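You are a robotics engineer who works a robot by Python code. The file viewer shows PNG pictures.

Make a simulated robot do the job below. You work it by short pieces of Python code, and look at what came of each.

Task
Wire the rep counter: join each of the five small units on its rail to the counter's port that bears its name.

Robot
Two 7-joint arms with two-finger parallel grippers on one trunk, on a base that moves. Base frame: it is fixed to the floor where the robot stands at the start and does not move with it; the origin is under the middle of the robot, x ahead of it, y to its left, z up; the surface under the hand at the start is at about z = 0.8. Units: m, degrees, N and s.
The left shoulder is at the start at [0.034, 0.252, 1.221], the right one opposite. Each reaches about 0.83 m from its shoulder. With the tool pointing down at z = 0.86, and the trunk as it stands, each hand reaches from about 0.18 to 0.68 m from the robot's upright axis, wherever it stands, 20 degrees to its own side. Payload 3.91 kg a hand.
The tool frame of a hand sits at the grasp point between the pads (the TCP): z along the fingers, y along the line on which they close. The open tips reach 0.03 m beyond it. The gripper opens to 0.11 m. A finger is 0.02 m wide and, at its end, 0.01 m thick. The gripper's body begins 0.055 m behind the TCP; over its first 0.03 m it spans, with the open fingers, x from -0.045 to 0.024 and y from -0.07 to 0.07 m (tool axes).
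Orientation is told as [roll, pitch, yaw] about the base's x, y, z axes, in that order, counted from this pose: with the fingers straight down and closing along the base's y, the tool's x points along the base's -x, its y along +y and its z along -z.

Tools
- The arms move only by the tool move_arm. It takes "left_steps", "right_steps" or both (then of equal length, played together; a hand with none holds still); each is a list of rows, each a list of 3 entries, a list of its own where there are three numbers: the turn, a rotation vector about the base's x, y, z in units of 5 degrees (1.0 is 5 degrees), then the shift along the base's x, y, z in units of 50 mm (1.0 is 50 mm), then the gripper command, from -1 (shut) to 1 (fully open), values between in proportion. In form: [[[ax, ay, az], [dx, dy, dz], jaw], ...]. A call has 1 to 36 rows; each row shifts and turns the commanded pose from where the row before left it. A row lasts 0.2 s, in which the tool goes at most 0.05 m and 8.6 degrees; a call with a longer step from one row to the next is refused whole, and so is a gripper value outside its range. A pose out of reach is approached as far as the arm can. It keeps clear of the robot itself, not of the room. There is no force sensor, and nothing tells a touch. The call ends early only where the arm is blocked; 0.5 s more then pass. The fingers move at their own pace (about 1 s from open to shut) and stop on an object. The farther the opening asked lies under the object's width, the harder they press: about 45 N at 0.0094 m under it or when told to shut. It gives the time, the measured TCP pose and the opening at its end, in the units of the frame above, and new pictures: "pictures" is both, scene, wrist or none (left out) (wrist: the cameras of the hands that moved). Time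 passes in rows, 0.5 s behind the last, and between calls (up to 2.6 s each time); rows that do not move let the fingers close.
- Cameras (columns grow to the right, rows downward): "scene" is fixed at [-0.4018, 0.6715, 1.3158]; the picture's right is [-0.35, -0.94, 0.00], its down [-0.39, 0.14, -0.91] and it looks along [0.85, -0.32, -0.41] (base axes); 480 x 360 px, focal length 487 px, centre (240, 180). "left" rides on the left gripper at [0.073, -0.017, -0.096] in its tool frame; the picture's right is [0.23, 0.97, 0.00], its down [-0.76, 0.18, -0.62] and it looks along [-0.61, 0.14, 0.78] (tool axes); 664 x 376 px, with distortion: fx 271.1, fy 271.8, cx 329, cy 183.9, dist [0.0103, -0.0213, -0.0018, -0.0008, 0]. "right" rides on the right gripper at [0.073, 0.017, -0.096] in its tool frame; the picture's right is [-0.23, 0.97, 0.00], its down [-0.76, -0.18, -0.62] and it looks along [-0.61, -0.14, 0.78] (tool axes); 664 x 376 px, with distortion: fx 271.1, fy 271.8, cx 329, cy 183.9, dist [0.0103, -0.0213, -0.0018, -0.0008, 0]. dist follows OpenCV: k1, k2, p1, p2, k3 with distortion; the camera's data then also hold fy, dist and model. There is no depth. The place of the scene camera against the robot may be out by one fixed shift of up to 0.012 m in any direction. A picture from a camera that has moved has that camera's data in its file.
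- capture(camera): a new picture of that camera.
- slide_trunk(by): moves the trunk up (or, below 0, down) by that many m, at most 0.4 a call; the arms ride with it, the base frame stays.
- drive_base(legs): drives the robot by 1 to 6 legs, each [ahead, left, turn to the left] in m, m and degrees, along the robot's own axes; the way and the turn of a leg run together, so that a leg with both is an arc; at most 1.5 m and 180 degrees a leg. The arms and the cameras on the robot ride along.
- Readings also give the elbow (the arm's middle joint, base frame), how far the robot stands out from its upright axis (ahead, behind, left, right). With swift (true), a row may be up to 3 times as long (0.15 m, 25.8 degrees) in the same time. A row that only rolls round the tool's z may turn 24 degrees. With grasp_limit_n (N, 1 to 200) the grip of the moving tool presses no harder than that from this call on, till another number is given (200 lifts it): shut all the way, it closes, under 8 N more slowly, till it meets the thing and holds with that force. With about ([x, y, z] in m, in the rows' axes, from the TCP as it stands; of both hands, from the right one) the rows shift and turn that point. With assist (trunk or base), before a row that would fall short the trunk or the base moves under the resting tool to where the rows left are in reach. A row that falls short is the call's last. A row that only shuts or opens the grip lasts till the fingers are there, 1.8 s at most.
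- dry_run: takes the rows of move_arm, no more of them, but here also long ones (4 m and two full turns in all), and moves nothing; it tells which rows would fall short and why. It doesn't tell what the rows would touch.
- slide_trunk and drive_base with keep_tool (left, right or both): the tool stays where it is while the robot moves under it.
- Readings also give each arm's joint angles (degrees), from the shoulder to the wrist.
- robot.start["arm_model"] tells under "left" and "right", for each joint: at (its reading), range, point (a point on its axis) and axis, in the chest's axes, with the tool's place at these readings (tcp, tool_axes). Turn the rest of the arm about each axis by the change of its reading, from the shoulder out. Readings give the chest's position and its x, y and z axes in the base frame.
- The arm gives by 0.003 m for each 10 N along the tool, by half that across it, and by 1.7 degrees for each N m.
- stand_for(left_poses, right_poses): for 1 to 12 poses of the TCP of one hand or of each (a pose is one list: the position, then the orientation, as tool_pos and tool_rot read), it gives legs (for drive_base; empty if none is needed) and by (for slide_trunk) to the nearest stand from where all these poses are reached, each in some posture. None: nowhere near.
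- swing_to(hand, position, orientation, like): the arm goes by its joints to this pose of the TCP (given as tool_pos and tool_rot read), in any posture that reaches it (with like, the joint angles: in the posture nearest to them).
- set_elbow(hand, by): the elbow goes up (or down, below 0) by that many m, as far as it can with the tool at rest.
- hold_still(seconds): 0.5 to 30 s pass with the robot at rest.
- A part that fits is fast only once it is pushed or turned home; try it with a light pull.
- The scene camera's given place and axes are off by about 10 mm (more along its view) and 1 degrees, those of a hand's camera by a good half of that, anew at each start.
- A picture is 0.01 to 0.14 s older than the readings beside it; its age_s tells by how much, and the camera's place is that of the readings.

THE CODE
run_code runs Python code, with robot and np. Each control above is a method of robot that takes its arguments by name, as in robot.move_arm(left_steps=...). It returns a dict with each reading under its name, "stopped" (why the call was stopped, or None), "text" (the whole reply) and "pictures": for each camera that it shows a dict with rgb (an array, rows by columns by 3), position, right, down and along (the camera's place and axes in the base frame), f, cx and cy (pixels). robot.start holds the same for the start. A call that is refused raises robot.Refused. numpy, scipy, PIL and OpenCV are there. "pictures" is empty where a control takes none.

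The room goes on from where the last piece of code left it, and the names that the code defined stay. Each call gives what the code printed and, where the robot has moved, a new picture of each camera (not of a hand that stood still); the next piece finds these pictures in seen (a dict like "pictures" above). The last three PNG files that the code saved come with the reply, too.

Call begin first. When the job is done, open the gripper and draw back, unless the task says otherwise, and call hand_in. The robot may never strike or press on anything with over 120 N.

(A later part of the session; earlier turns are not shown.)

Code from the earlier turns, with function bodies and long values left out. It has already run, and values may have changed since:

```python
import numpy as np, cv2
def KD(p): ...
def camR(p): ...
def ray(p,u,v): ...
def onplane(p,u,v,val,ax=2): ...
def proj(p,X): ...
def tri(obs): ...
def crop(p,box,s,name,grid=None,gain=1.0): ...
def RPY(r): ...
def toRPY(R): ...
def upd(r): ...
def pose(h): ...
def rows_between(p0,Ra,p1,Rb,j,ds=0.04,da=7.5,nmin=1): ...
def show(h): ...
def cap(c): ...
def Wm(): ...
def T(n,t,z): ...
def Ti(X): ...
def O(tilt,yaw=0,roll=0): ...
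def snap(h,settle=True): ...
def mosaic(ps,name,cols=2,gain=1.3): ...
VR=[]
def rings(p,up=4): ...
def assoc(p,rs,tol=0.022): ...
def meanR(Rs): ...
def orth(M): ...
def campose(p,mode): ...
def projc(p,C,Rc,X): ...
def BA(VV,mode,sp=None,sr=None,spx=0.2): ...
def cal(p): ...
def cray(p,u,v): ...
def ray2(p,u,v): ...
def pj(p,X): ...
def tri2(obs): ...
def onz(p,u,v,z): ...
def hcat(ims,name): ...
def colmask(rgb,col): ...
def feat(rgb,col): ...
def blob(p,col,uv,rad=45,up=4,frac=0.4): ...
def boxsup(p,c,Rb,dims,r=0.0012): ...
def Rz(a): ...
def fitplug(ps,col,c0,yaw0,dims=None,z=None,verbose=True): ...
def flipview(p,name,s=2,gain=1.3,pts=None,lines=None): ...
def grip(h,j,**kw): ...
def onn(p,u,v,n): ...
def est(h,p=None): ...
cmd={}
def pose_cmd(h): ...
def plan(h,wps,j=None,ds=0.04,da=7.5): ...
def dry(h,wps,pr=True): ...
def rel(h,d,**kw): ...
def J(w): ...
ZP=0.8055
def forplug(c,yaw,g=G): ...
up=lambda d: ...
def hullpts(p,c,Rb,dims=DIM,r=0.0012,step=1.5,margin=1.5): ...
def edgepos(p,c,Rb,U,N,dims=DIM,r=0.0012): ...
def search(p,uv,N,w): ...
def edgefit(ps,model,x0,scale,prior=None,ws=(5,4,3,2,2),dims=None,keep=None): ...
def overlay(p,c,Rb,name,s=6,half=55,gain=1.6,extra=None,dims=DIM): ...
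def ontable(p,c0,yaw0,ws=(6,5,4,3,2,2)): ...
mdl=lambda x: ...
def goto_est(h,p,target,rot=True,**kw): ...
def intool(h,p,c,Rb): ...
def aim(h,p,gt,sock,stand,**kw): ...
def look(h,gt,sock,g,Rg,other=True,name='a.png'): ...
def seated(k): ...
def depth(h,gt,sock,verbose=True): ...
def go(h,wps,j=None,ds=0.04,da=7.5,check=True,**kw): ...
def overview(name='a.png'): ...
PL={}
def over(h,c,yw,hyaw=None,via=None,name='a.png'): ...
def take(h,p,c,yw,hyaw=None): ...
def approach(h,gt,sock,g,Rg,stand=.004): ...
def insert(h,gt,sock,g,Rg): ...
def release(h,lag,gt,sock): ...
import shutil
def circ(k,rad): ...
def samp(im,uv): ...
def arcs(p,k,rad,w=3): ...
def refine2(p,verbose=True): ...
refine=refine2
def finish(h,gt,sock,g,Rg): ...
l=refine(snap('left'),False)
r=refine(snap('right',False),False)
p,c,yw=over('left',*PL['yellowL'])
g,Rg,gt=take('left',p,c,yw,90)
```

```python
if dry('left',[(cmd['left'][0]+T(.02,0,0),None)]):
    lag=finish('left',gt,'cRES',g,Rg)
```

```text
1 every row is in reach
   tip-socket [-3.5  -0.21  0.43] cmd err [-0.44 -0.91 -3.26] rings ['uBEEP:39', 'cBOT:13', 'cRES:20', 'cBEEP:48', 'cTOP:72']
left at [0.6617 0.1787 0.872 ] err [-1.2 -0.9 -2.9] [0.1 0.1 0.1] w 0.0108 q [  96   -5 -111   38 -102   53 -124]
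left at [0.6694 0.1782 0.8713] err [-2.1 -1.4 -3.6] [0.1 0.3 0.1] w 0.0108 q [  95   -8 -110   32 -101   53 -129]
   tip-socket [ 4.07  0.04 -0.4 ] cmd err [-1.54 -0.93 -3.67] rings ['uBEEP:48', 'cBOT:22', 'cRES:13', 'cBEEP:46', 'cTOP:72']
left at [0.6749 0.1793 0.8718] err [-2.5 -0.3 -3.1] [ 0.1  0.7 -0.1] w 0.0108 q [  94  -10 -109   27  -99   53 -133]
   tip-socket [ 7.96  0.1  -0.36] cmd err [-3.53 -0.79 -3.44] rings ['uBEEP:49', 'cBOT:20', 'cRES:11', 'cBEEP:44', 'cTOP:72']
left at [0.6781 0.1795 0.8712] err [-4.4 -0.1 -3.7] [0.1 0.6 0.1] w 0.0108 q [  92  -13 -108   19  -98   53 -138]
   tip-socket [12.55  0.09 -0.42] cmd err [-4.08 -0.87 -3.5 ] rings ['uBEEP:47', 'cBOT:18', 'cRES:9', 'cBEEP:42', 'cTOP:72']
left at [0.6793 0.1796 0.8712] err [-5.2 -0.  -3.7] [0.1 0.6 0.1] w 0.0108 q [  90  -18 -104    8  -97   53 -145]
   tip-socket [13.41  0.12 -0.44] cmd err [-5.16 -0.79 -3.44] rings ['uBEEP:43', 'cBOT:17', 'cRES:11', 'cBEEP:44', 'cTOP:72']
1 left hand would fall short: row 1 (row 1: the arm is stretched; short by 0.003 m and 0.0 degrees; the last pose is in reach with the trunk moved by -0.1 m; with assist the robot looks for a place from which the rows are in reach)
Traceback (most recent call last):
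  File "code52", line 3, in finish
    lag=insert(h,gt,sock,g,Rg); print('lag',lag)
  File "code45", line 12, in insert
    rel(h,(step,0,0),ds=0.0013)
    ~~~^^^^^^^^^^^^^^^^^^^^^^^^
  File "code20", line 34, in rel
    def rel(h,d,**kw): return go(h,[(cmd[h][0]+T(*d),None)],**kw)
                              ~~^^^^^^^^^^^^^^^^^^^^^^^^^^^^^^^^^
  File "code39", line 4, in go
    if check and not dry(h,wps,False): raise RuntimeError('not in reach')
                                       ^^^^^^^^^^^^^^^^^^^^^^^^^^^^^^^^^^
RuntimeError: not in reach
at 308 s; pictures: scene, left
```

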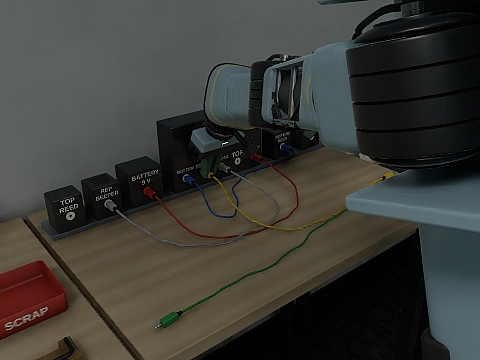

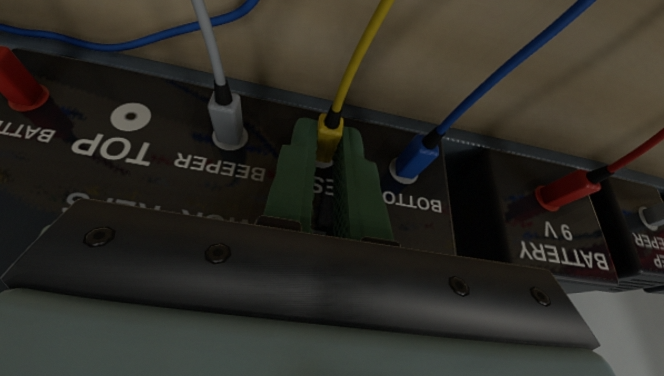

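```python
look('left',gt,'cRES',g,Rg)
release('left',0.0047,gt,'cRES')
```

```text
left ['uBEEP:43', 'cBOT:19', 'cRES:9', 'cBEEP:40', 'cTOP:72'] shift [-0.67 -1.22 -0.05] med 0.05
tip-socket mm [13.4169  0.1122 -0.4279] cmd err [-5.1775 -0.8083 -3.4675] axis [ 0.9999  0.0004 -0.011 ] w 0.0108
right ['uTOP:34', 'uBEEP:44', 'cBEEP:53', 'cTOP:27', 'uBOT:31', 'uRES:72'] shift [-0.27 -0.12  0.57] med 0.07
left at [0.679  0.1797 0.8708] err [-0.1  0.1 -4.1] [-0.1 -0.1 -0.1] w 0.0108 q [  93  -11 -108   24 -100   53 -134]
   tip-socket [13.49  0.12 -0.38] cmd err [ 0.02 -0.58 -3.95] rings ['cBOT:21', 'cRES:12', 'cBEEP:38', 'cTOP:72']
left at [0.6792 0.1795 0.8711] err [-4.7 -0.1 -3.8] [0.1 0.5 0.1] w 0.0108 q [  91  -16 -105   12  -98   53 -142]
left at [0.679  0.1796 0.8709] err [-1.4 -0.  -4. ] [0.1 0.  0.1] w 0.0108 q [  93  -11 -107   22 -100   53 -135]
   tip-socket [13.41  0.12 -0.35] cmd err [-1.31 -0.8  -3.84] rings ['uBEEP:45', 'cBOT:18', 'cBEEP:41', 'cTOP:72']
left width 0.0257 pos [0.6776 0.1785 0.872 ]
left at [0.6719 0.1797 0.9224] err [-0.5  0.1 -2.5] [ 0.1 -0.1  0.2] w 0.0257 q [ 100   -4 -108   41 -102   58 -125]
at 315 s; pictures: scene, left, a.png, b.png
```

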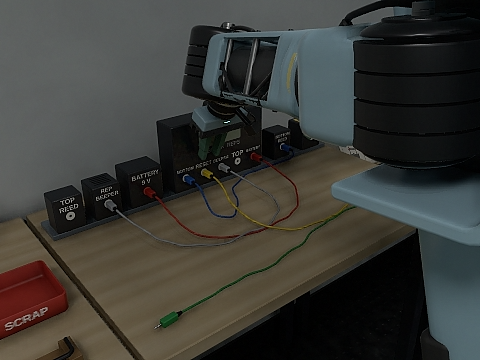

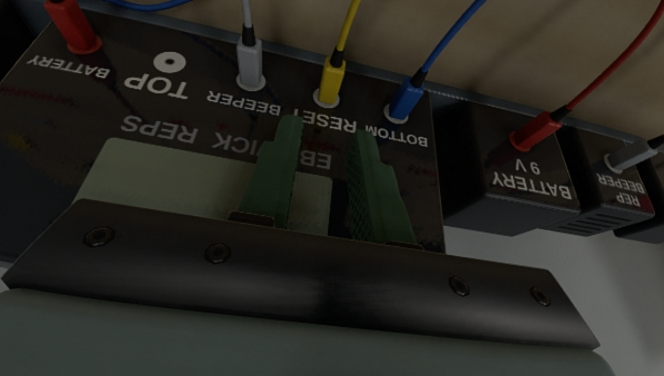

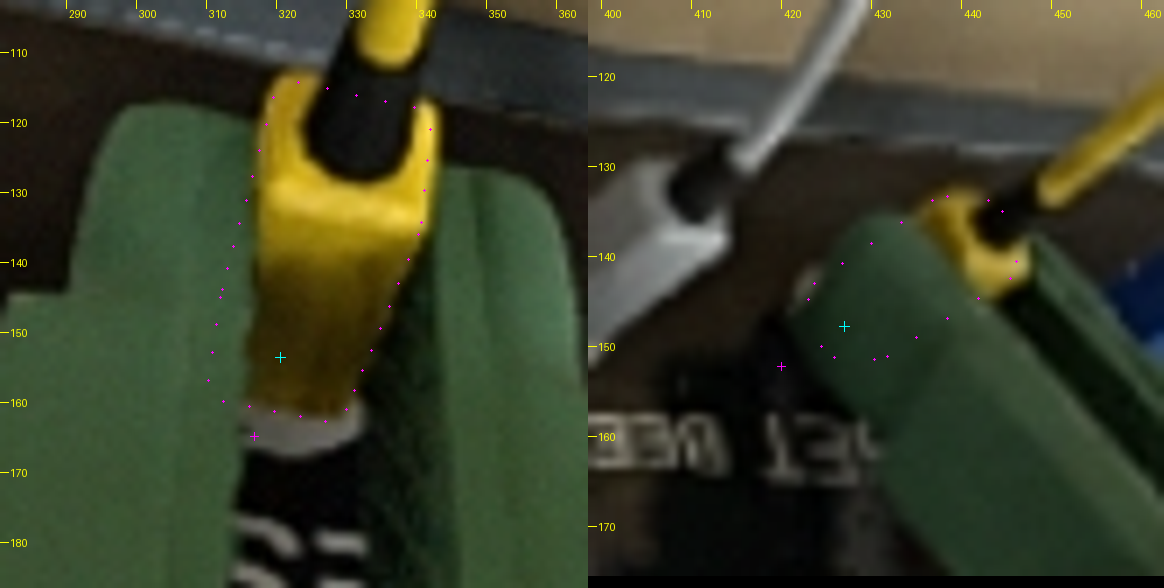

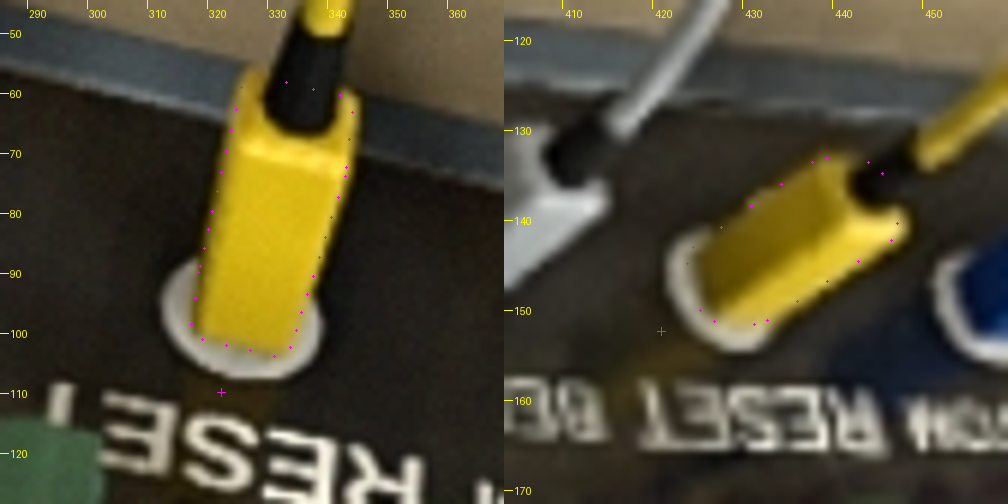

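```python
go('left',[(T(.56,.25,.97),O(25,0)),(T(.50,.42,1.0),O(25,0))])
go('right',[(T(.42,-.09,1.03),O(0,0))],j=J(.09))
r=refine(snap('right'))
```

```text
left at [0.4998 0.4183 0.9974] err [-0.2 -1.7 -2.6] [ 0.1  0.4 -0. ] w 0.0257 q [ 122   52 -118  117 -114   63 -106]
right at [ 0.4181 -0.0868  1.0289] err [-1.9  3.2 -1.1] [ 0.1 -0.3  0.1] w 0.0898 q [ 107   55  -90  115  -90   90 -121]
right ['cTOP:61', 'uBOT:39', 'uRES:72'] shift [ 0.59 -0.13 -0.47] med 0.1
at 319 s; pictures: scene, right, left
```

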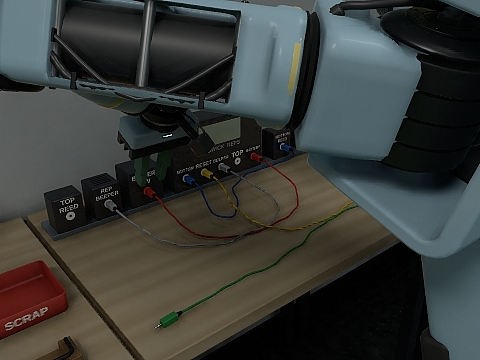

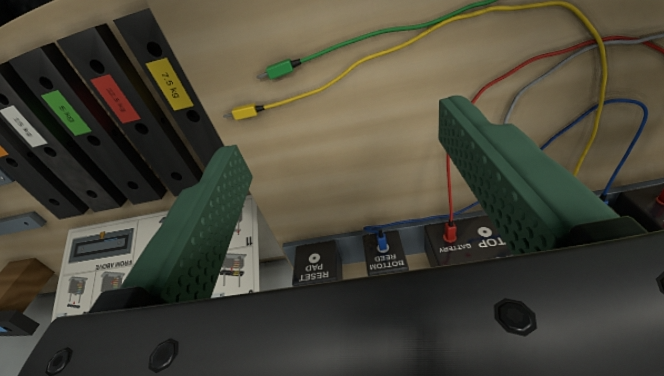

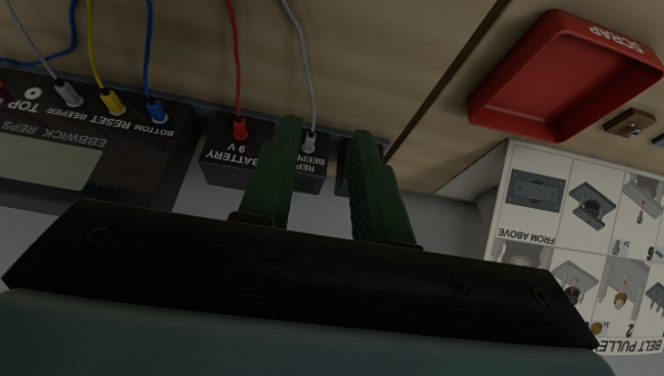

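```python
PL['yellowR']=ontable(r,onz(r,244.5,113,ZP),-88,ws=(3,3,2,2))
PL['greenR']=ontable(r,onz(r,279,70,ZP),-82,ws=(3,3,2,2))
p,c,yw=over('right',*PL['yellowR'])
```

```text
plug [ 0.4641 -0.2002  0.8055] yaw -89.4 med res 0.08
plug [ 0.4281 -0.1442  0.8055] yaw -84.2 med res 0.08
right at [ 0.4611 -0.1864  0.8752] err [-2.2  2.  -1.8] [ 0.1 -0.1  0. ] w 0.0349 q [  92   48 -100   96 -119   90  -38]
plug [ 0.4633 -0.2012  0.8055] yaw -90.1 med res 0.15
at 323 s; pictures: scene, right, a.png
```

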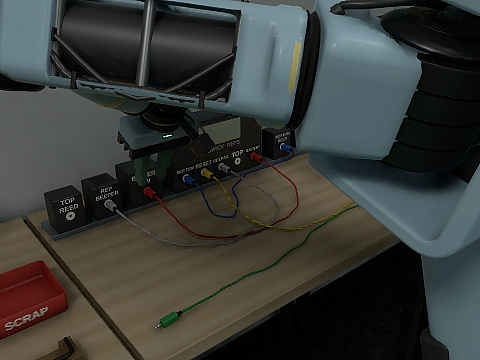

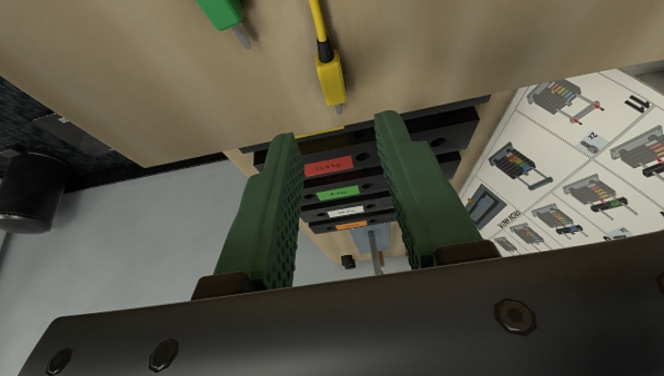

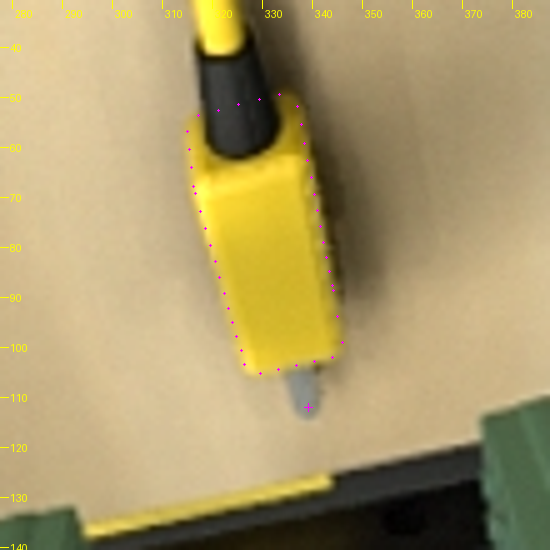

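```python
hcat([crop(VR[0],(160,80,300,310),3,None,20,1.3),crop(VR[1],(100,60,260,310),3,None,20,1.3),crop(VR[3],(60,0,220,260),3,None,20,1.3)],'a.png')
for v,uvs in ((VR[0],[(226,109),(258,290)]),(VR[3],[(120,2),(135,230)])):
    o,d1=ray2(v,*uvs[0]); o,d2=ray2(v,*uvs[1]); nrm=Ti(np.cross(d1,d2)); nrm/=np.linalg.norm(nrm); print(nrm,Ti(o))
    for t_ in (-.26,-.28,-.30): print(t_,[ (Ti(o)+Ti(d)*(t_-Ti(o)[1])/Ti(d)[1]) for d in (d1,d2)])
```

```text
[-0.3786 -0.8905  0.2524] [ 0.4359 -0.1028  1.0593]
-0.26 [array([ 0.6171, -0.26  ,  0.7764]), array([ 0.7407, -0.26  ,  0.9618])]
-0.28 [array([ 0.6402, -0.28  ,  0.7404]), array([ 0.7795, -0.28  ,  0.9494])]
-0.3 [array([ 0.6632, -0.3   ,  0.7044]), array([ 0.8182, -0.3   ,  0.937 ])]
[-0.3184 -0.9184  0.2347] [ 0.4907 -0.1622  0.9668]
-0.26 [array([ 0.6195, -0.26  ,  0.7589]), array([ 0.7148, -0.26  ,  0.8883])]
-0.28 [array([ 0.6458, -0.28  ,  0.7164]), array([ 0.7607, -0.28  ,  0.8723])]
-0.3 [array([ 0.6721, -0.3   ,  0.6739]), array([ 0.8065, -0.3   ,  0.8562])]
at 323 s; pictures: a.png
```

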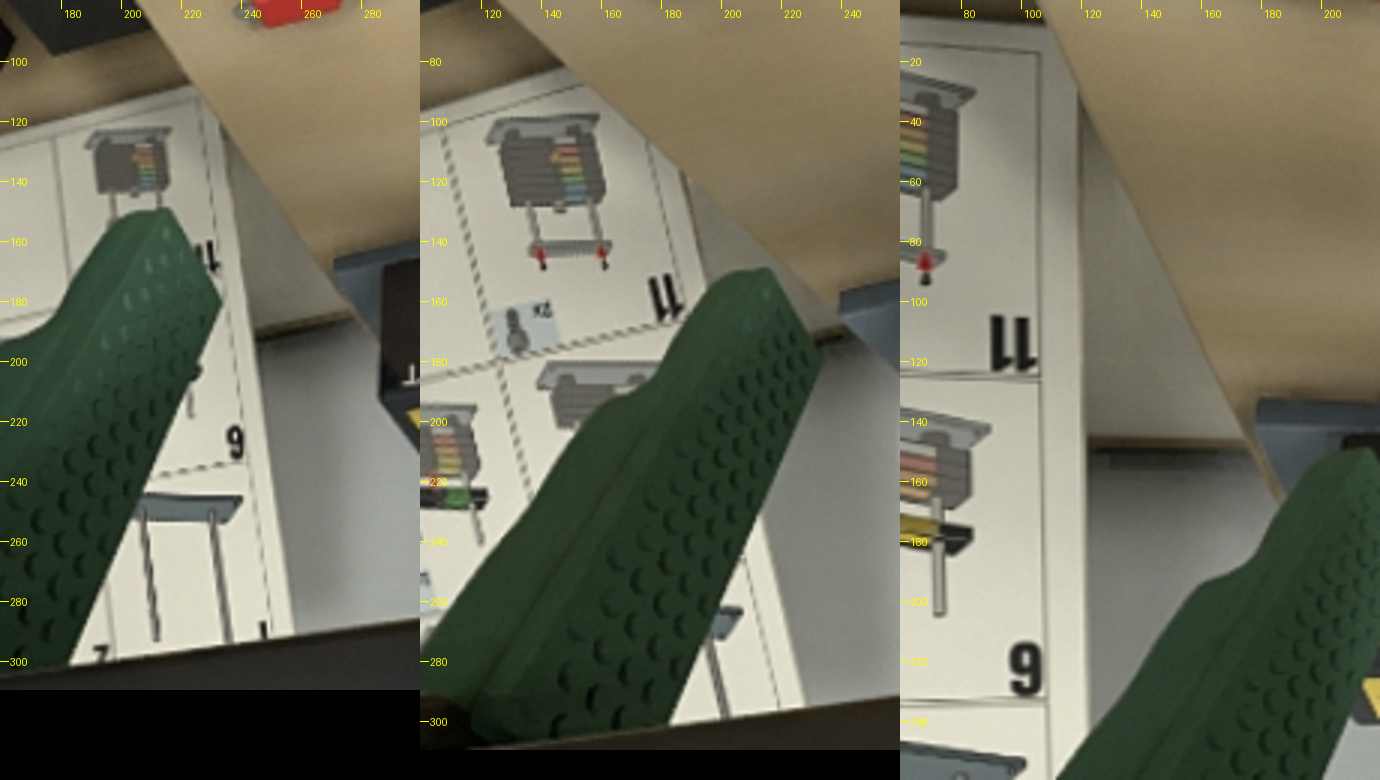

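```python
print([ (Ti(X),e) for X,e in [tri2([(VR[0],237,225.5),(VR[3],102,222)]),tri2([(VR[0],229,166),(VR[1],181,159),(VR[3],97,114)])]])
```

```text
[(array([ 0.7244, -0.2897,  0.8778]), [array([ 0.5, -0.2]), array([-1.1,  0.2])]), (array([ 0.6899, -0.2955,  0.799 ]), [array([-0.3, -0.4]), array([ 0.4, -0.1]), array([0. , 0.8])])]
at 323 s; pictures: none, as the robot has not moved
```

```python
g,Rg,gt=take('right',p,c,yw,-90)
shutil.copy('a.png','c.png')
go('right',[forplug(T(.52,-.18,.87),-55,g),forplug(T(.59,-.175,.865),-15,g),forplug(T(.648,-.179,.849),0,g)],ds=0.025,da=6)
go('left',[(T(.53,.20,1.0),O(25,-15)),(T(.56,.05,.955),O(33,-33))],j=-1)
b,a=approach('right',gt,'uRES',g,Rg)
```

```text
right at [ 0.464  -0.1891  0.8437] err [-1.4  1.7 -2.9] [ 0.1 -0.1  0.1] w 0.0349 q [  89   46 -101   92 -120   87  -38]
plug [ 0.4638 -0.2016  0.8055] yaw -90.0 med res 0.2
right at [ 0.4631 -0.1899  0.8317] err [-1.8  1.2 -2.9] [ 0.2 -0.1  0.1] w 0.0349 q [  88   46 -101   91 -121   86  -38]
plug [ 0.4634 -0.2008  0.8055] yaw -89.5 med res 0.18
g [0.0014 0.0007 0.0284]
right width 0.015 pos [ 0.4632 -0.1899  0.8318]
right width 0.0107 pos [ 0.4636 -0.1895  0.8319]
right at [ 0.4639 -0.1902  0.8836] err [-1.   0.9 -1. ] [-0.2  0.2  0.1] w 0.0107 q [  92   48  -99   96 -118   92  -39]
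right at [ 0.6344 -0.1781  0.8744] err [-2.9  1.9 -0.9] [ 0.3 -0.5  0.1] w 0.0107 q [  95   41 -102   67 -106   46 -146]
left at [0.5581 0.0511 0.9518] err [-1.9  1.1 -3.2] [0.3 0.2 0.2] w 0.0001 q [ 106   -2 -110   72 -113   50 -123]
   tip-socket [-32.95   2.28   4.29] cmd err [-2.66  1.1  -0.8 ] rings ['uBOT:27', 'uRES:40']
tip-socket mm [-32.9508   2.2821   4.2927] move [27.7508 -2.2821 -4.2927]
right at [ 0.6618 -0.1806  0.8699] err [-3.3  1.7 -1.2] [ 0.2 -0.3 -0.1] w 0.0107 q [  93   35 -100   55 -100   46 -154]
   tip-socket [-5.1   1.   -0.37] cmd err [-2.55  2.09 -1.17] rings ['uBOT:25', 'uRES:15']
tip-socket mm [-5.096   0.9999 -0.3746] move [ 1.896  -0.9999  0.3746]
right at [ 0.6645 -0.1831  0.8705] err [-2.4  0.2 -0.9] [ 0.2 -0.4 -0.2] w 0.0107 q [  93   35  -99   54 -100   46 -156]
right ['uBOT:26', 'uRES:19'] shift [0.15 0.27 0.34] med 0.06
tip-socket mm [-3.2447 -1.051   0.5395] cmd err [-2.5827  1.0348 -0.6122] axis [1.     0.0002 0.0054] w 0.0107
left ['cBOT:27', 'cRES:31', 'cBEEP:51', 'cTOP:72', 'uBOT:23', 'uRES:54'] shift [ 0.01  0.04 -0.44] med 0.09
at 338 s; pictures: scene, right, left, c.png, a.png
```

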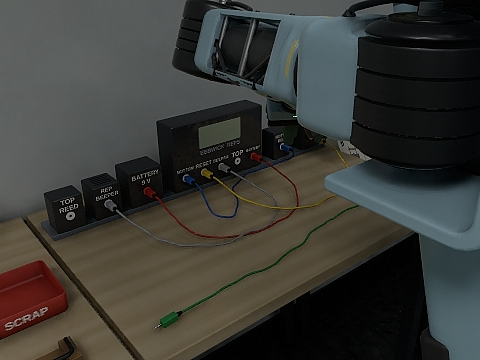

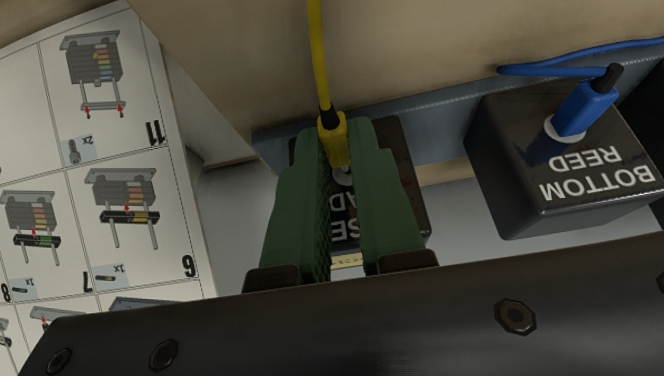

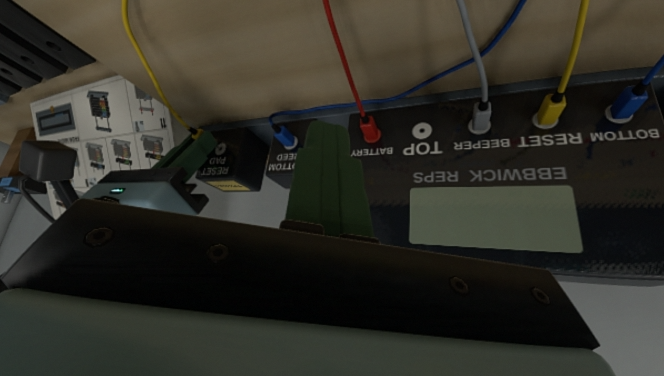

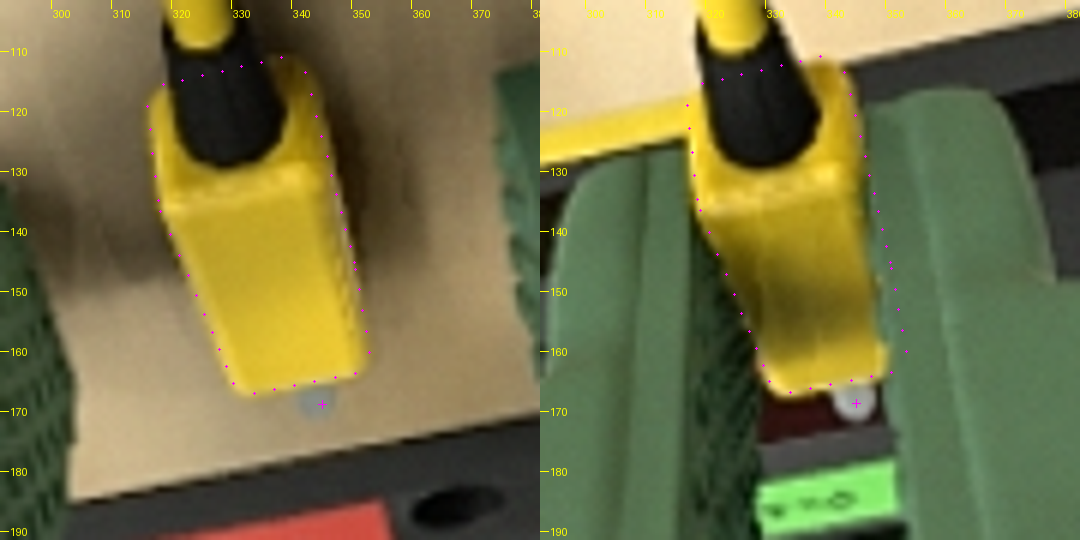

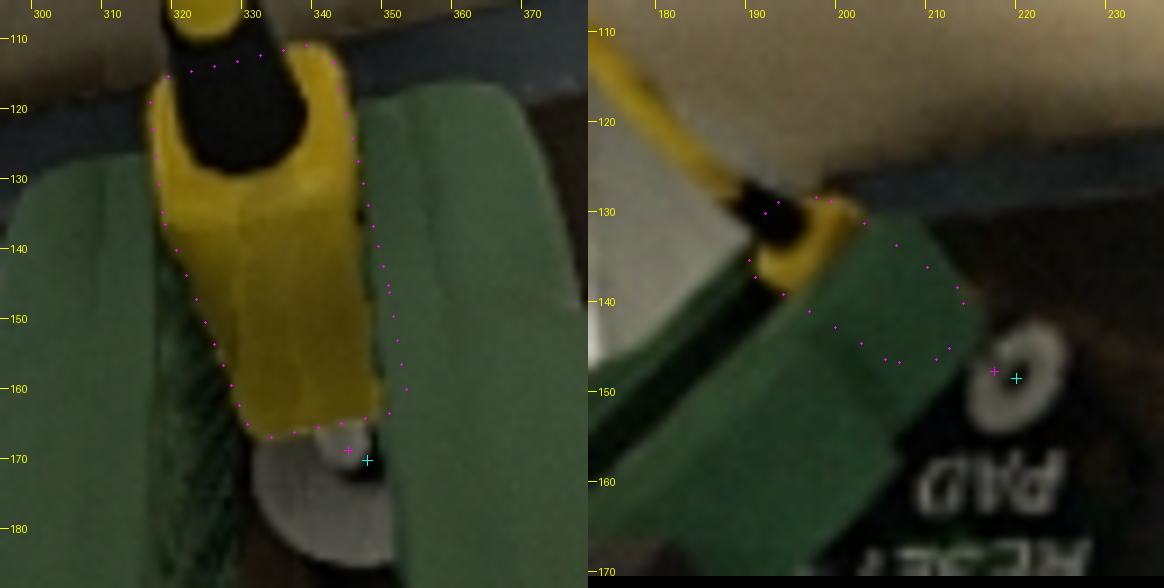

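```python
rel('right',(.0005,.0007,-.0003))
if dry('right',[(cmd['right'][0]+T(.024,0,0),None)]):
    lag=finish('right',gt,'uRES',g,Rg)
```

```text
right at [ 0.6657 -0.1809  0.871 ] err [-1.8  1.7 -0.1] [ 0.2 -0.3 -0.1] w 0.0107 q [  93   34  -99   54 -100   46 -156]
1 every row is in reach
   tip-socket [-2.59 -0.1   0.5 ] cmd err [-2.43  1.32 -0.35] rings ['uBOT:24', 'uRES:13']
right at [ 0.6657 -0.1809  0.8709] err [-2.1  1.6  0.1] [ 0.2 -0.3 -0.1] w 0.0107 q [  93   34  -99   54 -100   46 -156]
right at [ 0.671  -0.1805  0.8705] err [-4.3  2.1 -0.3] [ 0.2 -0.3 -0.2] w 0.0107 q [  93   33  -99   50  -98   46 -158]
   tip-socket [4.07 0.28 1.13] cmd err [-3.69  1.7   0.55] rings ['uBOT:23', 'uRES:11']
right at [ 0.6772 -0.1809  0.8725] err [-4.1  1.6  1.7] [ 0.2 -0.1  0. ] w 0.0107 q [  92   31  -98   47  -97   47 -160]
   tip-socket [8.9  0.43 1.01] cmd err [-4.68  1.71  0.68] rings ['uBOT:23', 'uRES:11']
right at [ 0.6795 -0.1805  0.8717] err [-6.1  2.   0.9] [0.3 0.2 0.1] w 0.0107 q [  92   30  -98   45  -96   47 -162]
   tip-socket [10.91  0.32  1.05] cmd err [-6.77  1.62  0.85] rings ['uBOT:25', 'uRES:10']
right at [ 0.6796 -0.1804  0.8718] err [-8.2  2.1  1. ] [ 0.1  0.5 -0. ] w 0.0107 q [  92   30  -97   44  -96   48 -163]
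   tip-socket [10.84  0.27  1.09] cmd err [-8.9   1.67  1.06] rings ['uBOT:25', 'uRES:10']
depth along view 12.642001763316031 expected 11.600000000000001
right ['uBOT:24', 'uRES:10'] shift [-0.73  0.12 -0.19] med 0.07
tip-socket mm [10.8585  0.2728  1.0744] cmd err [-8.8814  1.6731  1.058 ] axis [ 1.      0.0004 -0.009 ] w 0.0107
left ['cBOT:29', 'cRES:33', 'cBEEP:53', 'cTOP:72', 'uBOT:24'] shift [-0.89  0.09 -0.03] med 0.08
lag 0.006476767024085362
   tip-socket [10.85  0.28  1.06] cmd err [-8.88  1.68  1.05] rings ['uBOT:25', 'uRES:10']
right at [ 0.6791 -0.1805  0.8713] err [-1.3  2.   0.5] [ 0.1 -0.4 -0. ] w 0.0107 q [  92   31  -98   48  -98   46 -160]
   tip-socket [10.72  0.35  1.11] cmd err [-2.23  1.78  0.41] rings ['uBOT:24', 'uRES:10']
right at [ 0.6795 -0.1805  0.8717] err [-5.8  2.   0.9] [ 0.3 -0.  -0.1] w 0.0107 q [  92   30  -97   45  -96   47 -162]
right at [ 0.6794 -0.1804  0.8715] err [-2.4  2.1  0.7] [ 0.2 -0.  -0.1] w 0.0107 q [  92   31  -98   46  -97   47 -161]
   tip-socket [10.77  0.31  1.09] cmd err [-3.25  1.69  0.72] rings ['uBOT:24', 'uRES:10']
right width 0.0257 pos [ 0.68   -0.1804  0.871 ]
right at [ 0.6719 -0.181   0.9193] err [-1.9  1.5 -1.5] [ 0.2 -0.  -0.1] w 0.0257 q [  98   36  -98   57  -99   52 -155]
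at 353 s; pictures: scene, right, a.png, b.png
```

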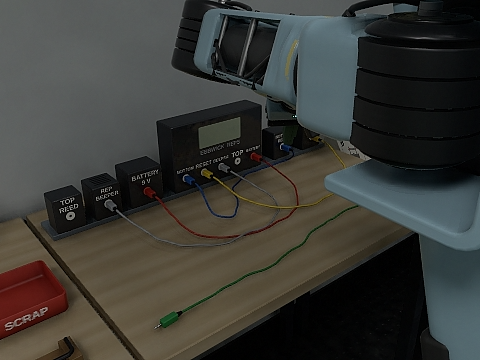

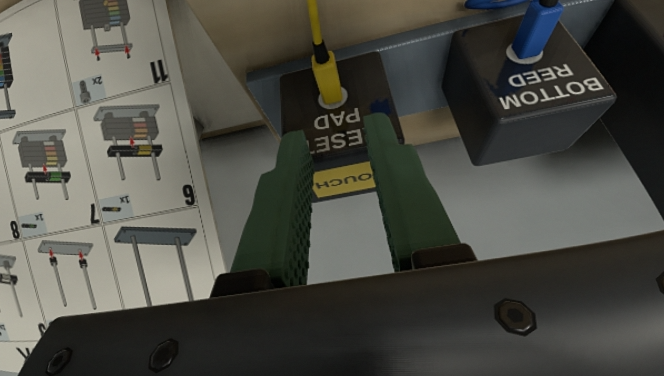

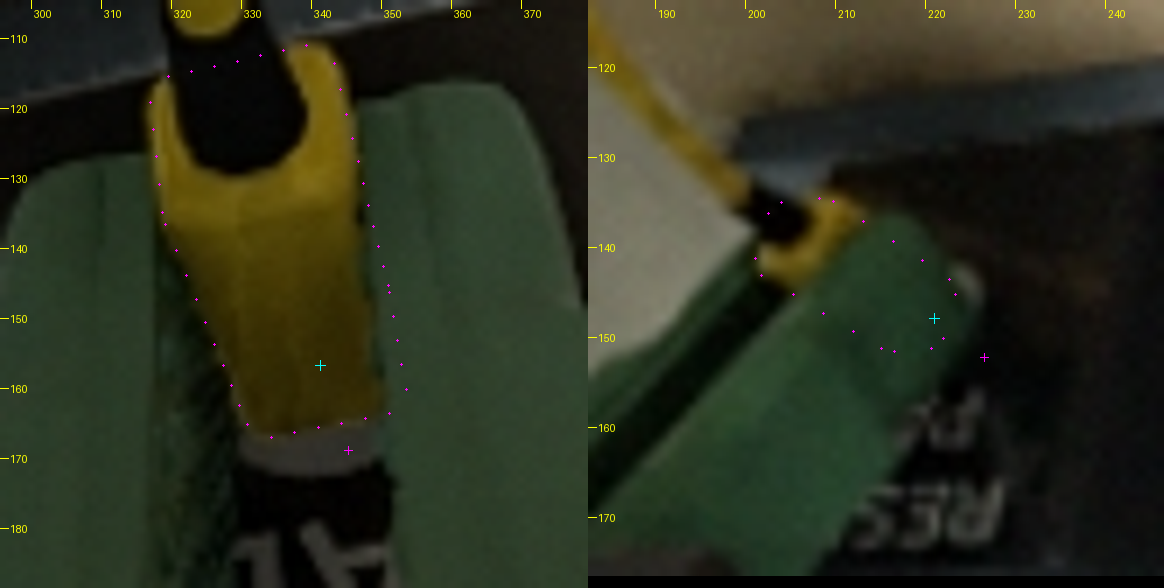

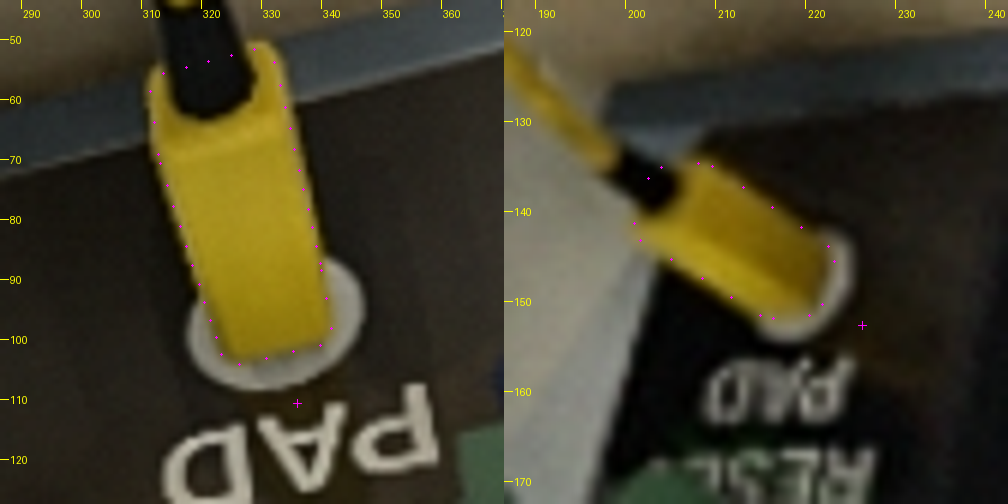

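```python
go('left',[(T(.52,.20,1.0),O(25,-10)),(T(.42,.38,1.08),O(-5,0))],j=J(.08))
go('right',[(T(.58,-.15,.97),O(20,0)),(T(.42,-.09,1.03),O(0,0))],j=J(.09))
r=refine(snap('right')); l=refine(snap('left',False))
PL['greenR']=ontable(r,*PL['greenR'],ws=(4,3,2,2))
mosaic([l,r],'b.png')
p,c,yw=over('right',*PL['greenR'])
```

```text
left at [0.4171 0.3825 1.0774] err [-2.9  2.5 -2.6] [-0.1  0.1  0.1] w 0.0794 q [ 125   47 -105  113  -74   86 -115]
right at [ 0.4167 -0.087   1.0302] err [-3.3  3.   0.2] [ 0.1 -0.4 -0.2] w 0.0898 q [ 115   55 -100  116  -87   85 -121]
right ['cTOP:60', 'uBOT:46'] shift [ 0.02  0.82 -0.36] med 0.11
plug [ 0.4274 -0.1443  0.8055] yaw -84.1 med res 0.08
right at [ 0.4244 -0.1314  0.8767] err [-1.1  1.2 -0.3] [-0.   0.2  0.1] w 0.0355 q [  99   44 -111  107 -116   89  -28]
plug [ 0.4282 -0.1451  0.8055] yaw -84.2 med res 0.12
at 362 s; pictures: scene, right, left, b.png, a.png
```

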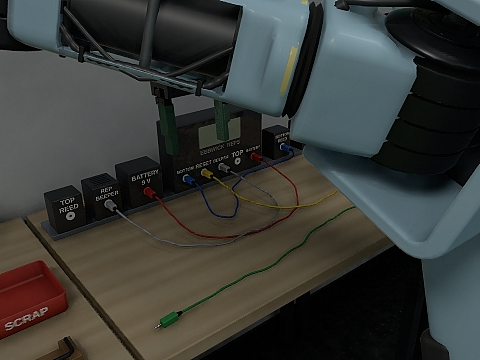

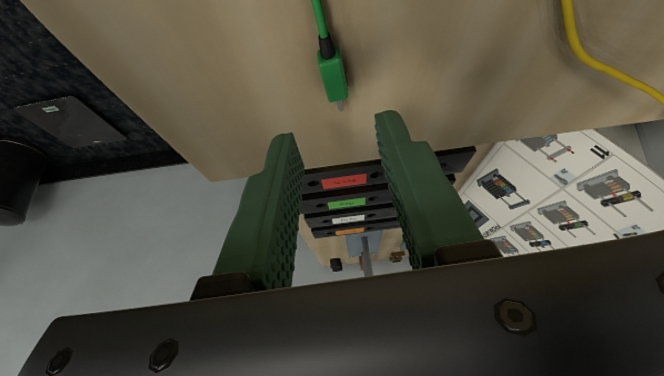

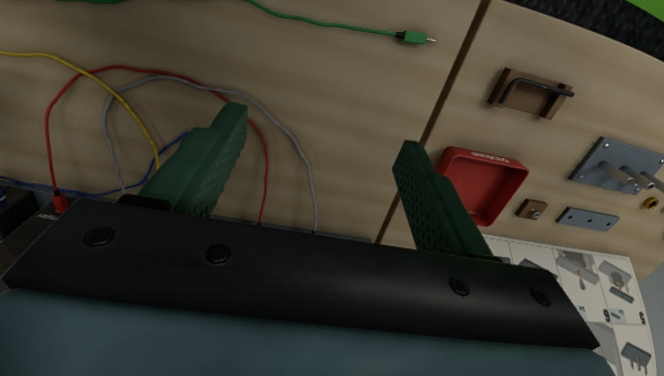

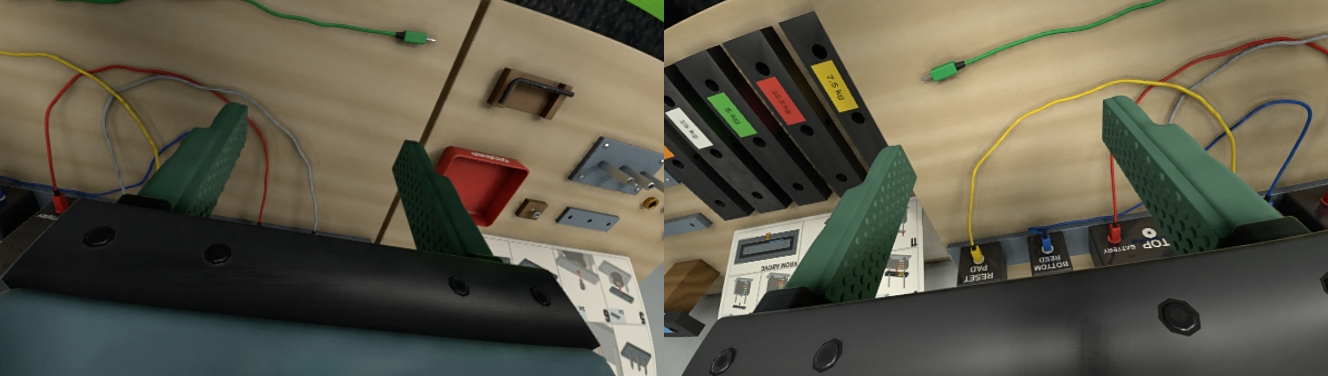

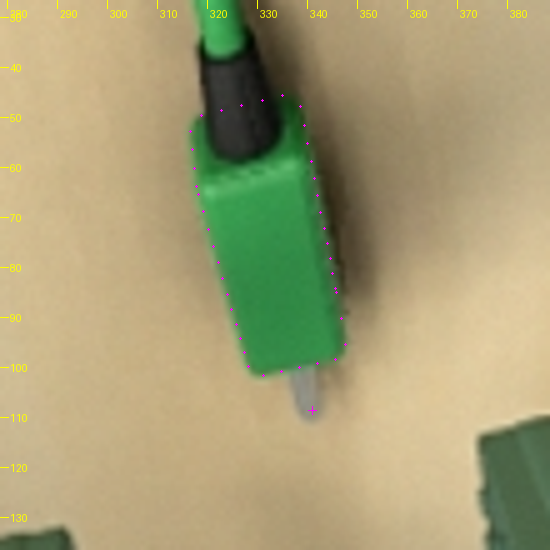

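```python
g,Rg,gt=take('right',p,c,yw,-84.2)
shutil.copy('a.png','c.png')
go('right',[forplug(T(.50,-.085,.89),-55,g),forplug(T(.57,.0,.90),-25,g),forplug(T(.625,.075,.89),0,g),forplug(T(.648,.08,.85),0,g)],ds=0.025,da=6)
go('left',[(T(.57,.30,.955),O(33,-33))],j=-1)
b,a=approach('right',gt,'cTOP',g,Rg)
```

```text
right at [ 0.426  -0.1321  0.8448] err [-2.6  2.1 -0.1] [ 0.1 -0.4  0.4] w 0.0355 q [  96   42 -113  104 -119   85  -28]
plug [ 0.4284 -0.1452  0.8055] yaw -84.2 med res 0.13
right at [ 0.426  -0.1337  0.832 ] err [-2.6  1.1 -1.5] [ 0.1 -0.3  0.3] w 0.0355 q [  95   42 -113  102 -120   84  -28]
plug [ 0.4274 -0.1448  0.8055] yaw -84.2 med res 0.18
g [0.0005 0.0002 0.0288]
right width 0.0153 pos [ 0.4263 -0.1337  0.832 ]
right width 0.0106 pos [ 0.4256 -0.1341  0.832 ]
right at [ 0.4259 -0.1325  0.883 ] err [-2.7  2.3 -0.5] [-0.  -0.1  0.1] w 0.0106 q [ 100   45 -111  107 -116   89  -28]
right at [0.6342 0.0807 0.8758] err [-2.   1.7 -0.5] [ 0.  -0.2  0.2] w 0.0106 q [  98   11 -108   62 -112   54 -118]
left at [0.5684 0.2976 0.9524] err [-1.6 -2.4 -2.6] [ 0.4  0.1 -0. ] w 0.0 q [ 108   37 -110   99 -115   45 -137]
   tip-socket [-33.02   2.2    5.35] cmd err [-2.74  1.73 -0.53] rings ['cBOT:28', 'cRES:37', 'cBEEP:51', 'cTOP:40', 'uBOT:28', 'uRES:41']
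tip-socket mm [-33.0249   2.1951   5.3549] move [27.8249 -2.1951 -5.3549]
right at [0.6618 0.0804 0.8692] err [-2.2  3.6 -1.8] [ 0.  -0.2  0.2] w 0.0106 q [  96    7 -107   51 -108   52 -126]
   tip-socket [-5.31  0.87 -0.2 ] cmd err [-2.88  2.61 -0.77] rings ['cRES:39', 'cBEEP:44', 'cTOP:9', 'uBOT:28']
tip-socket mm [-5.3082  0.8717 -0.195 ] move [ 2.1082 -0.8717  0.195 ]
right at [0.6643 0.0798 0.8695] err [-1.9  3.9 -1.7] [ 0.  -0.2  0.2] w 0.0106 q [  96    7 -107   50 -108   52 -127]
right ['cRES:39', 'cBEEP:47', 'cTOP:10', 'uBOT:24'] shift [-0.47 -0.57  0.89] med 0.07
tip-socket mm [-3.1834  0.5087 -0.1936] cmd err [-2.8543  3.1119 -0.9498] axis [1.     0.0041 0.004 ] w 0.0106
left ['uBEEP:50', 'cRES:20', 'cBEEP:51', 'cTOP:59', 'uBOT:29', 'uRES:26'] shift [-0.53  0.68 -0.2 ] med 0.11
at 377 s; pictures: scene, right, left, c.png, a.png
```

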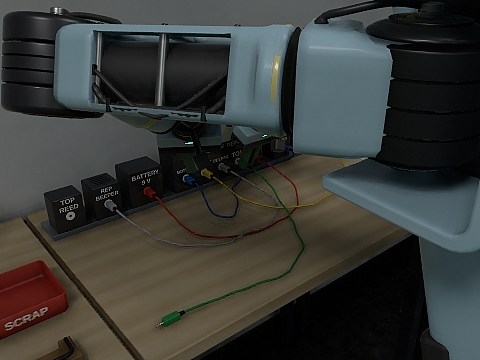

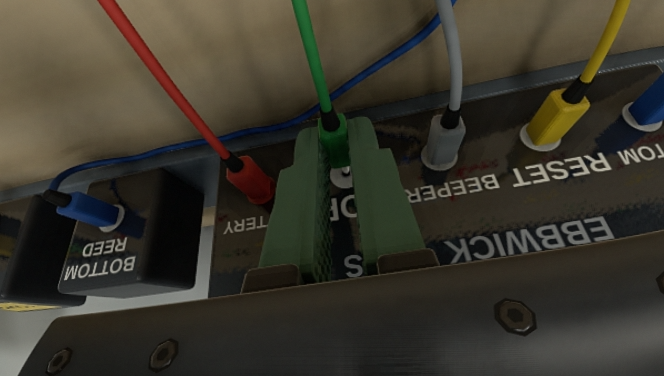

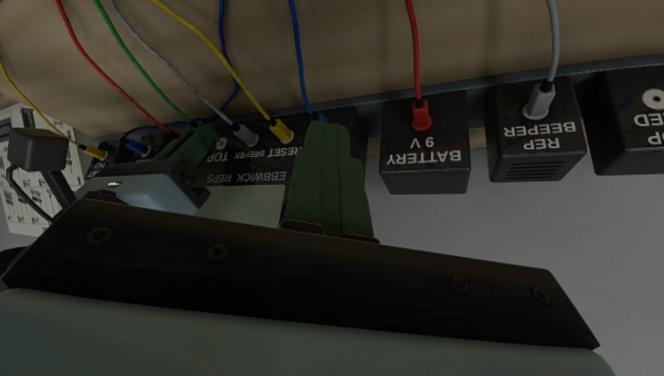

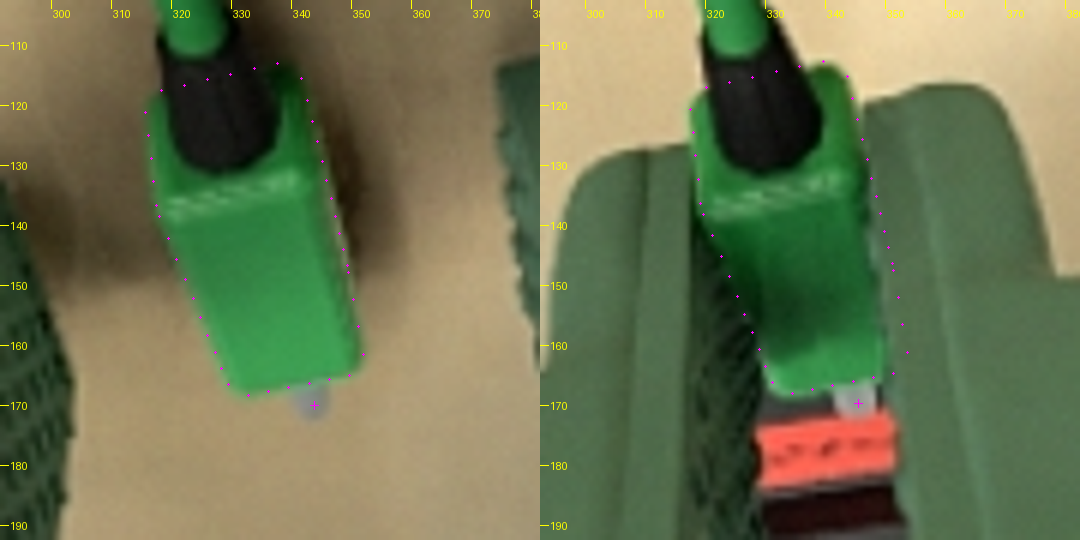

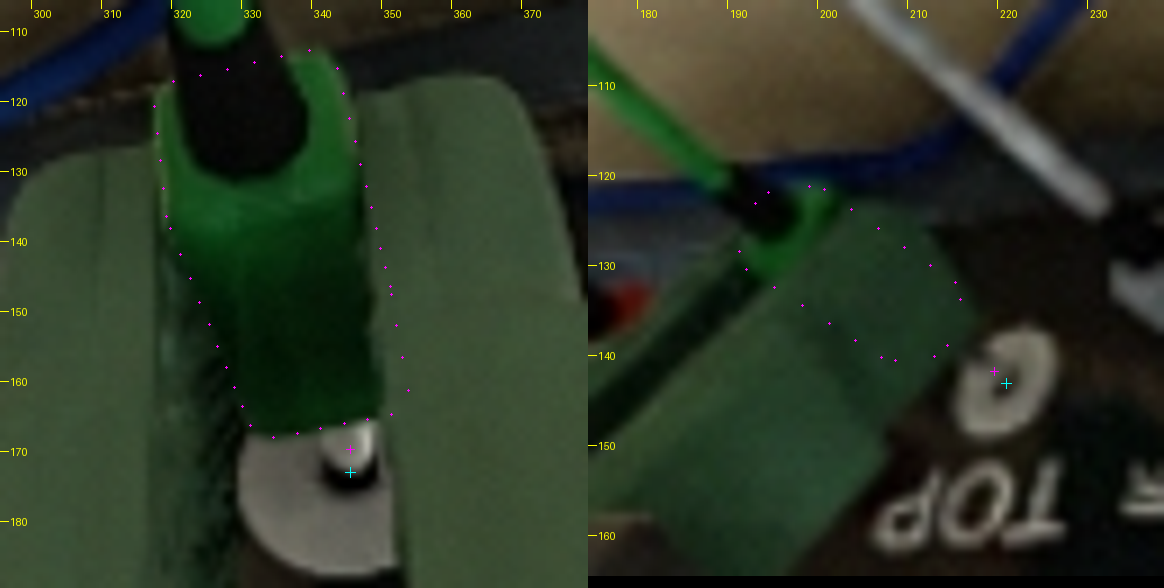

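```python
if dry('right',[(cmd['right'][0]+T(.024,0,0),None)]):
    lag=finish('right',gt,'cTOP',g,Rg)
```

```text
1 every row is in reach
   tip-socket [-3.1   0.34 -0.22] cmd err [-2.77  2.97 -0.98] rings ['cRES:39', 'cBEEP:45', 'cTOP:10', 'uBOT:29']
right at [0.6647 0.0792 0.8706] err [-1.8  3.4 -0.7] [ 0.  -0.2  0.2] w 0.0106 q [  96    7 -106   50 -108   52 -127]
right at [0.6692 0.0783 0.8728] err [-5.4  2.5  1.5] [ 0.1 -0.3  0.4] w 0.0106 q [  95    5 -106   46 -106   52 -130]
   tip-socket [4.39 0.13 0.71] cmd err [-3.68  2.77 -0.18] rings ['cRES:39', 'cBEEP:38', 'cTOP:8', 'uBOT:28']
right at [0.6727 0.078  0.872 ] err [-7.9  2.3  0.7] [-0.   0.2  0.2] w 0.0106 q [  95    4 -105   43 -106   52 -132]
   tip-socket [6.59 0.17 0.69] cmd err [-7.27  2.97  0.11] rings ['cRES:40', 'cBEEP:35', 'uBOT:27']
right at [0.6782 0.0793 0.8711] err [-8.4  3.6 -0.2] [-0.1  0.4  0.1] w 0.0106 q [  94    3 -105   40 -104   52 -135]
   tip-socket [11.05  0.22  0.66] cmd err [-8.74  3.18  0.18] rings ['cRES:40', 'cBEEP:38', 'uBOT:27']
right at [0.6783 0.0793 0.8712] err [-10.3   3.6  -0.1] [-0.   0.6  0.1] w 0.0106 q [  94    2 -104   39 -104   53 -136]
   tip-socket [11.03  0.2   0.65] cmd err [-10.69   3.13   0.33] rings ['cRES:40', 'cBEEP:39', 'uBOT:27']
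depth along view 12.104688996601562 expected 11.600000000000001
right ['cRES:40', 'cBEEP:39', 'uBOT:27'] shift [-0.4  -0.33  0.46] med 0.07
tip-socket mm [11.0377  0.1985  0.6394] cmd err [-10.6847   3.1355   0.3304] axis [ 0.9999  0.0019 -0.0111] w 0.0106
left ['uBEEP:50', 'cRES:18', 'cBEEP:50', 'cTOP:8', 'uBOT:32', 'uRES:24'] shift [-0.35 -0.3  -0.77] med 0.12
lag 0.00792198345996406
   tip-socket [11.04  0.2   0.63] cmd err [-10.68   3.14   0.33] rings ['cRES:40', 'cBEEP:39', 'uBOT:27']
right at [0.6778 0.0791 0.8707] err [-2.1  3.4 -0.6] [ 0.1 -0.2  0.3] w 0.0106 q [  95    4 -105   43 -106   52 -133]
   tip-socket [11.   0.2  0.7] cmd err [-2.38  2.85 -0.17] rings ['cRES:39', 'cBEEP:38', 'cTOP:10', 'uBOT:25']
right at [0.6781 0.0792 0.871 ] err [-6.6  3.4 -0.3] [-0.   0.2  0.3] w 0.0106 q [  95    3 -105   40 -105   52 -135]
right at [0.678  0.0792 0.8708] err [-3.2  3.5 -0.5] [0.  0.  0.2] w 0.0106 q [  95    4 -105   42 -105   52 -133]
   tip-socket [11.01  0.18  0.69] cmd err [-3.67  2.98 -0.17] rings ['cRES:40', 'cBEEP:34', 'cTOP:9', 'uBOT:28']
right width 0.0256 pos [0.6783 0.0779 0.871 ]
right at [0.6706 0.0792 0.9204] err [-2.6  3.4 -0.9] [ 0.1 -0.2  0.2] w 0.0256 q [ 100    8 -105   53 -106   56 -128]
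at 391 s; pictures: scene, right, a.png, b.png
```

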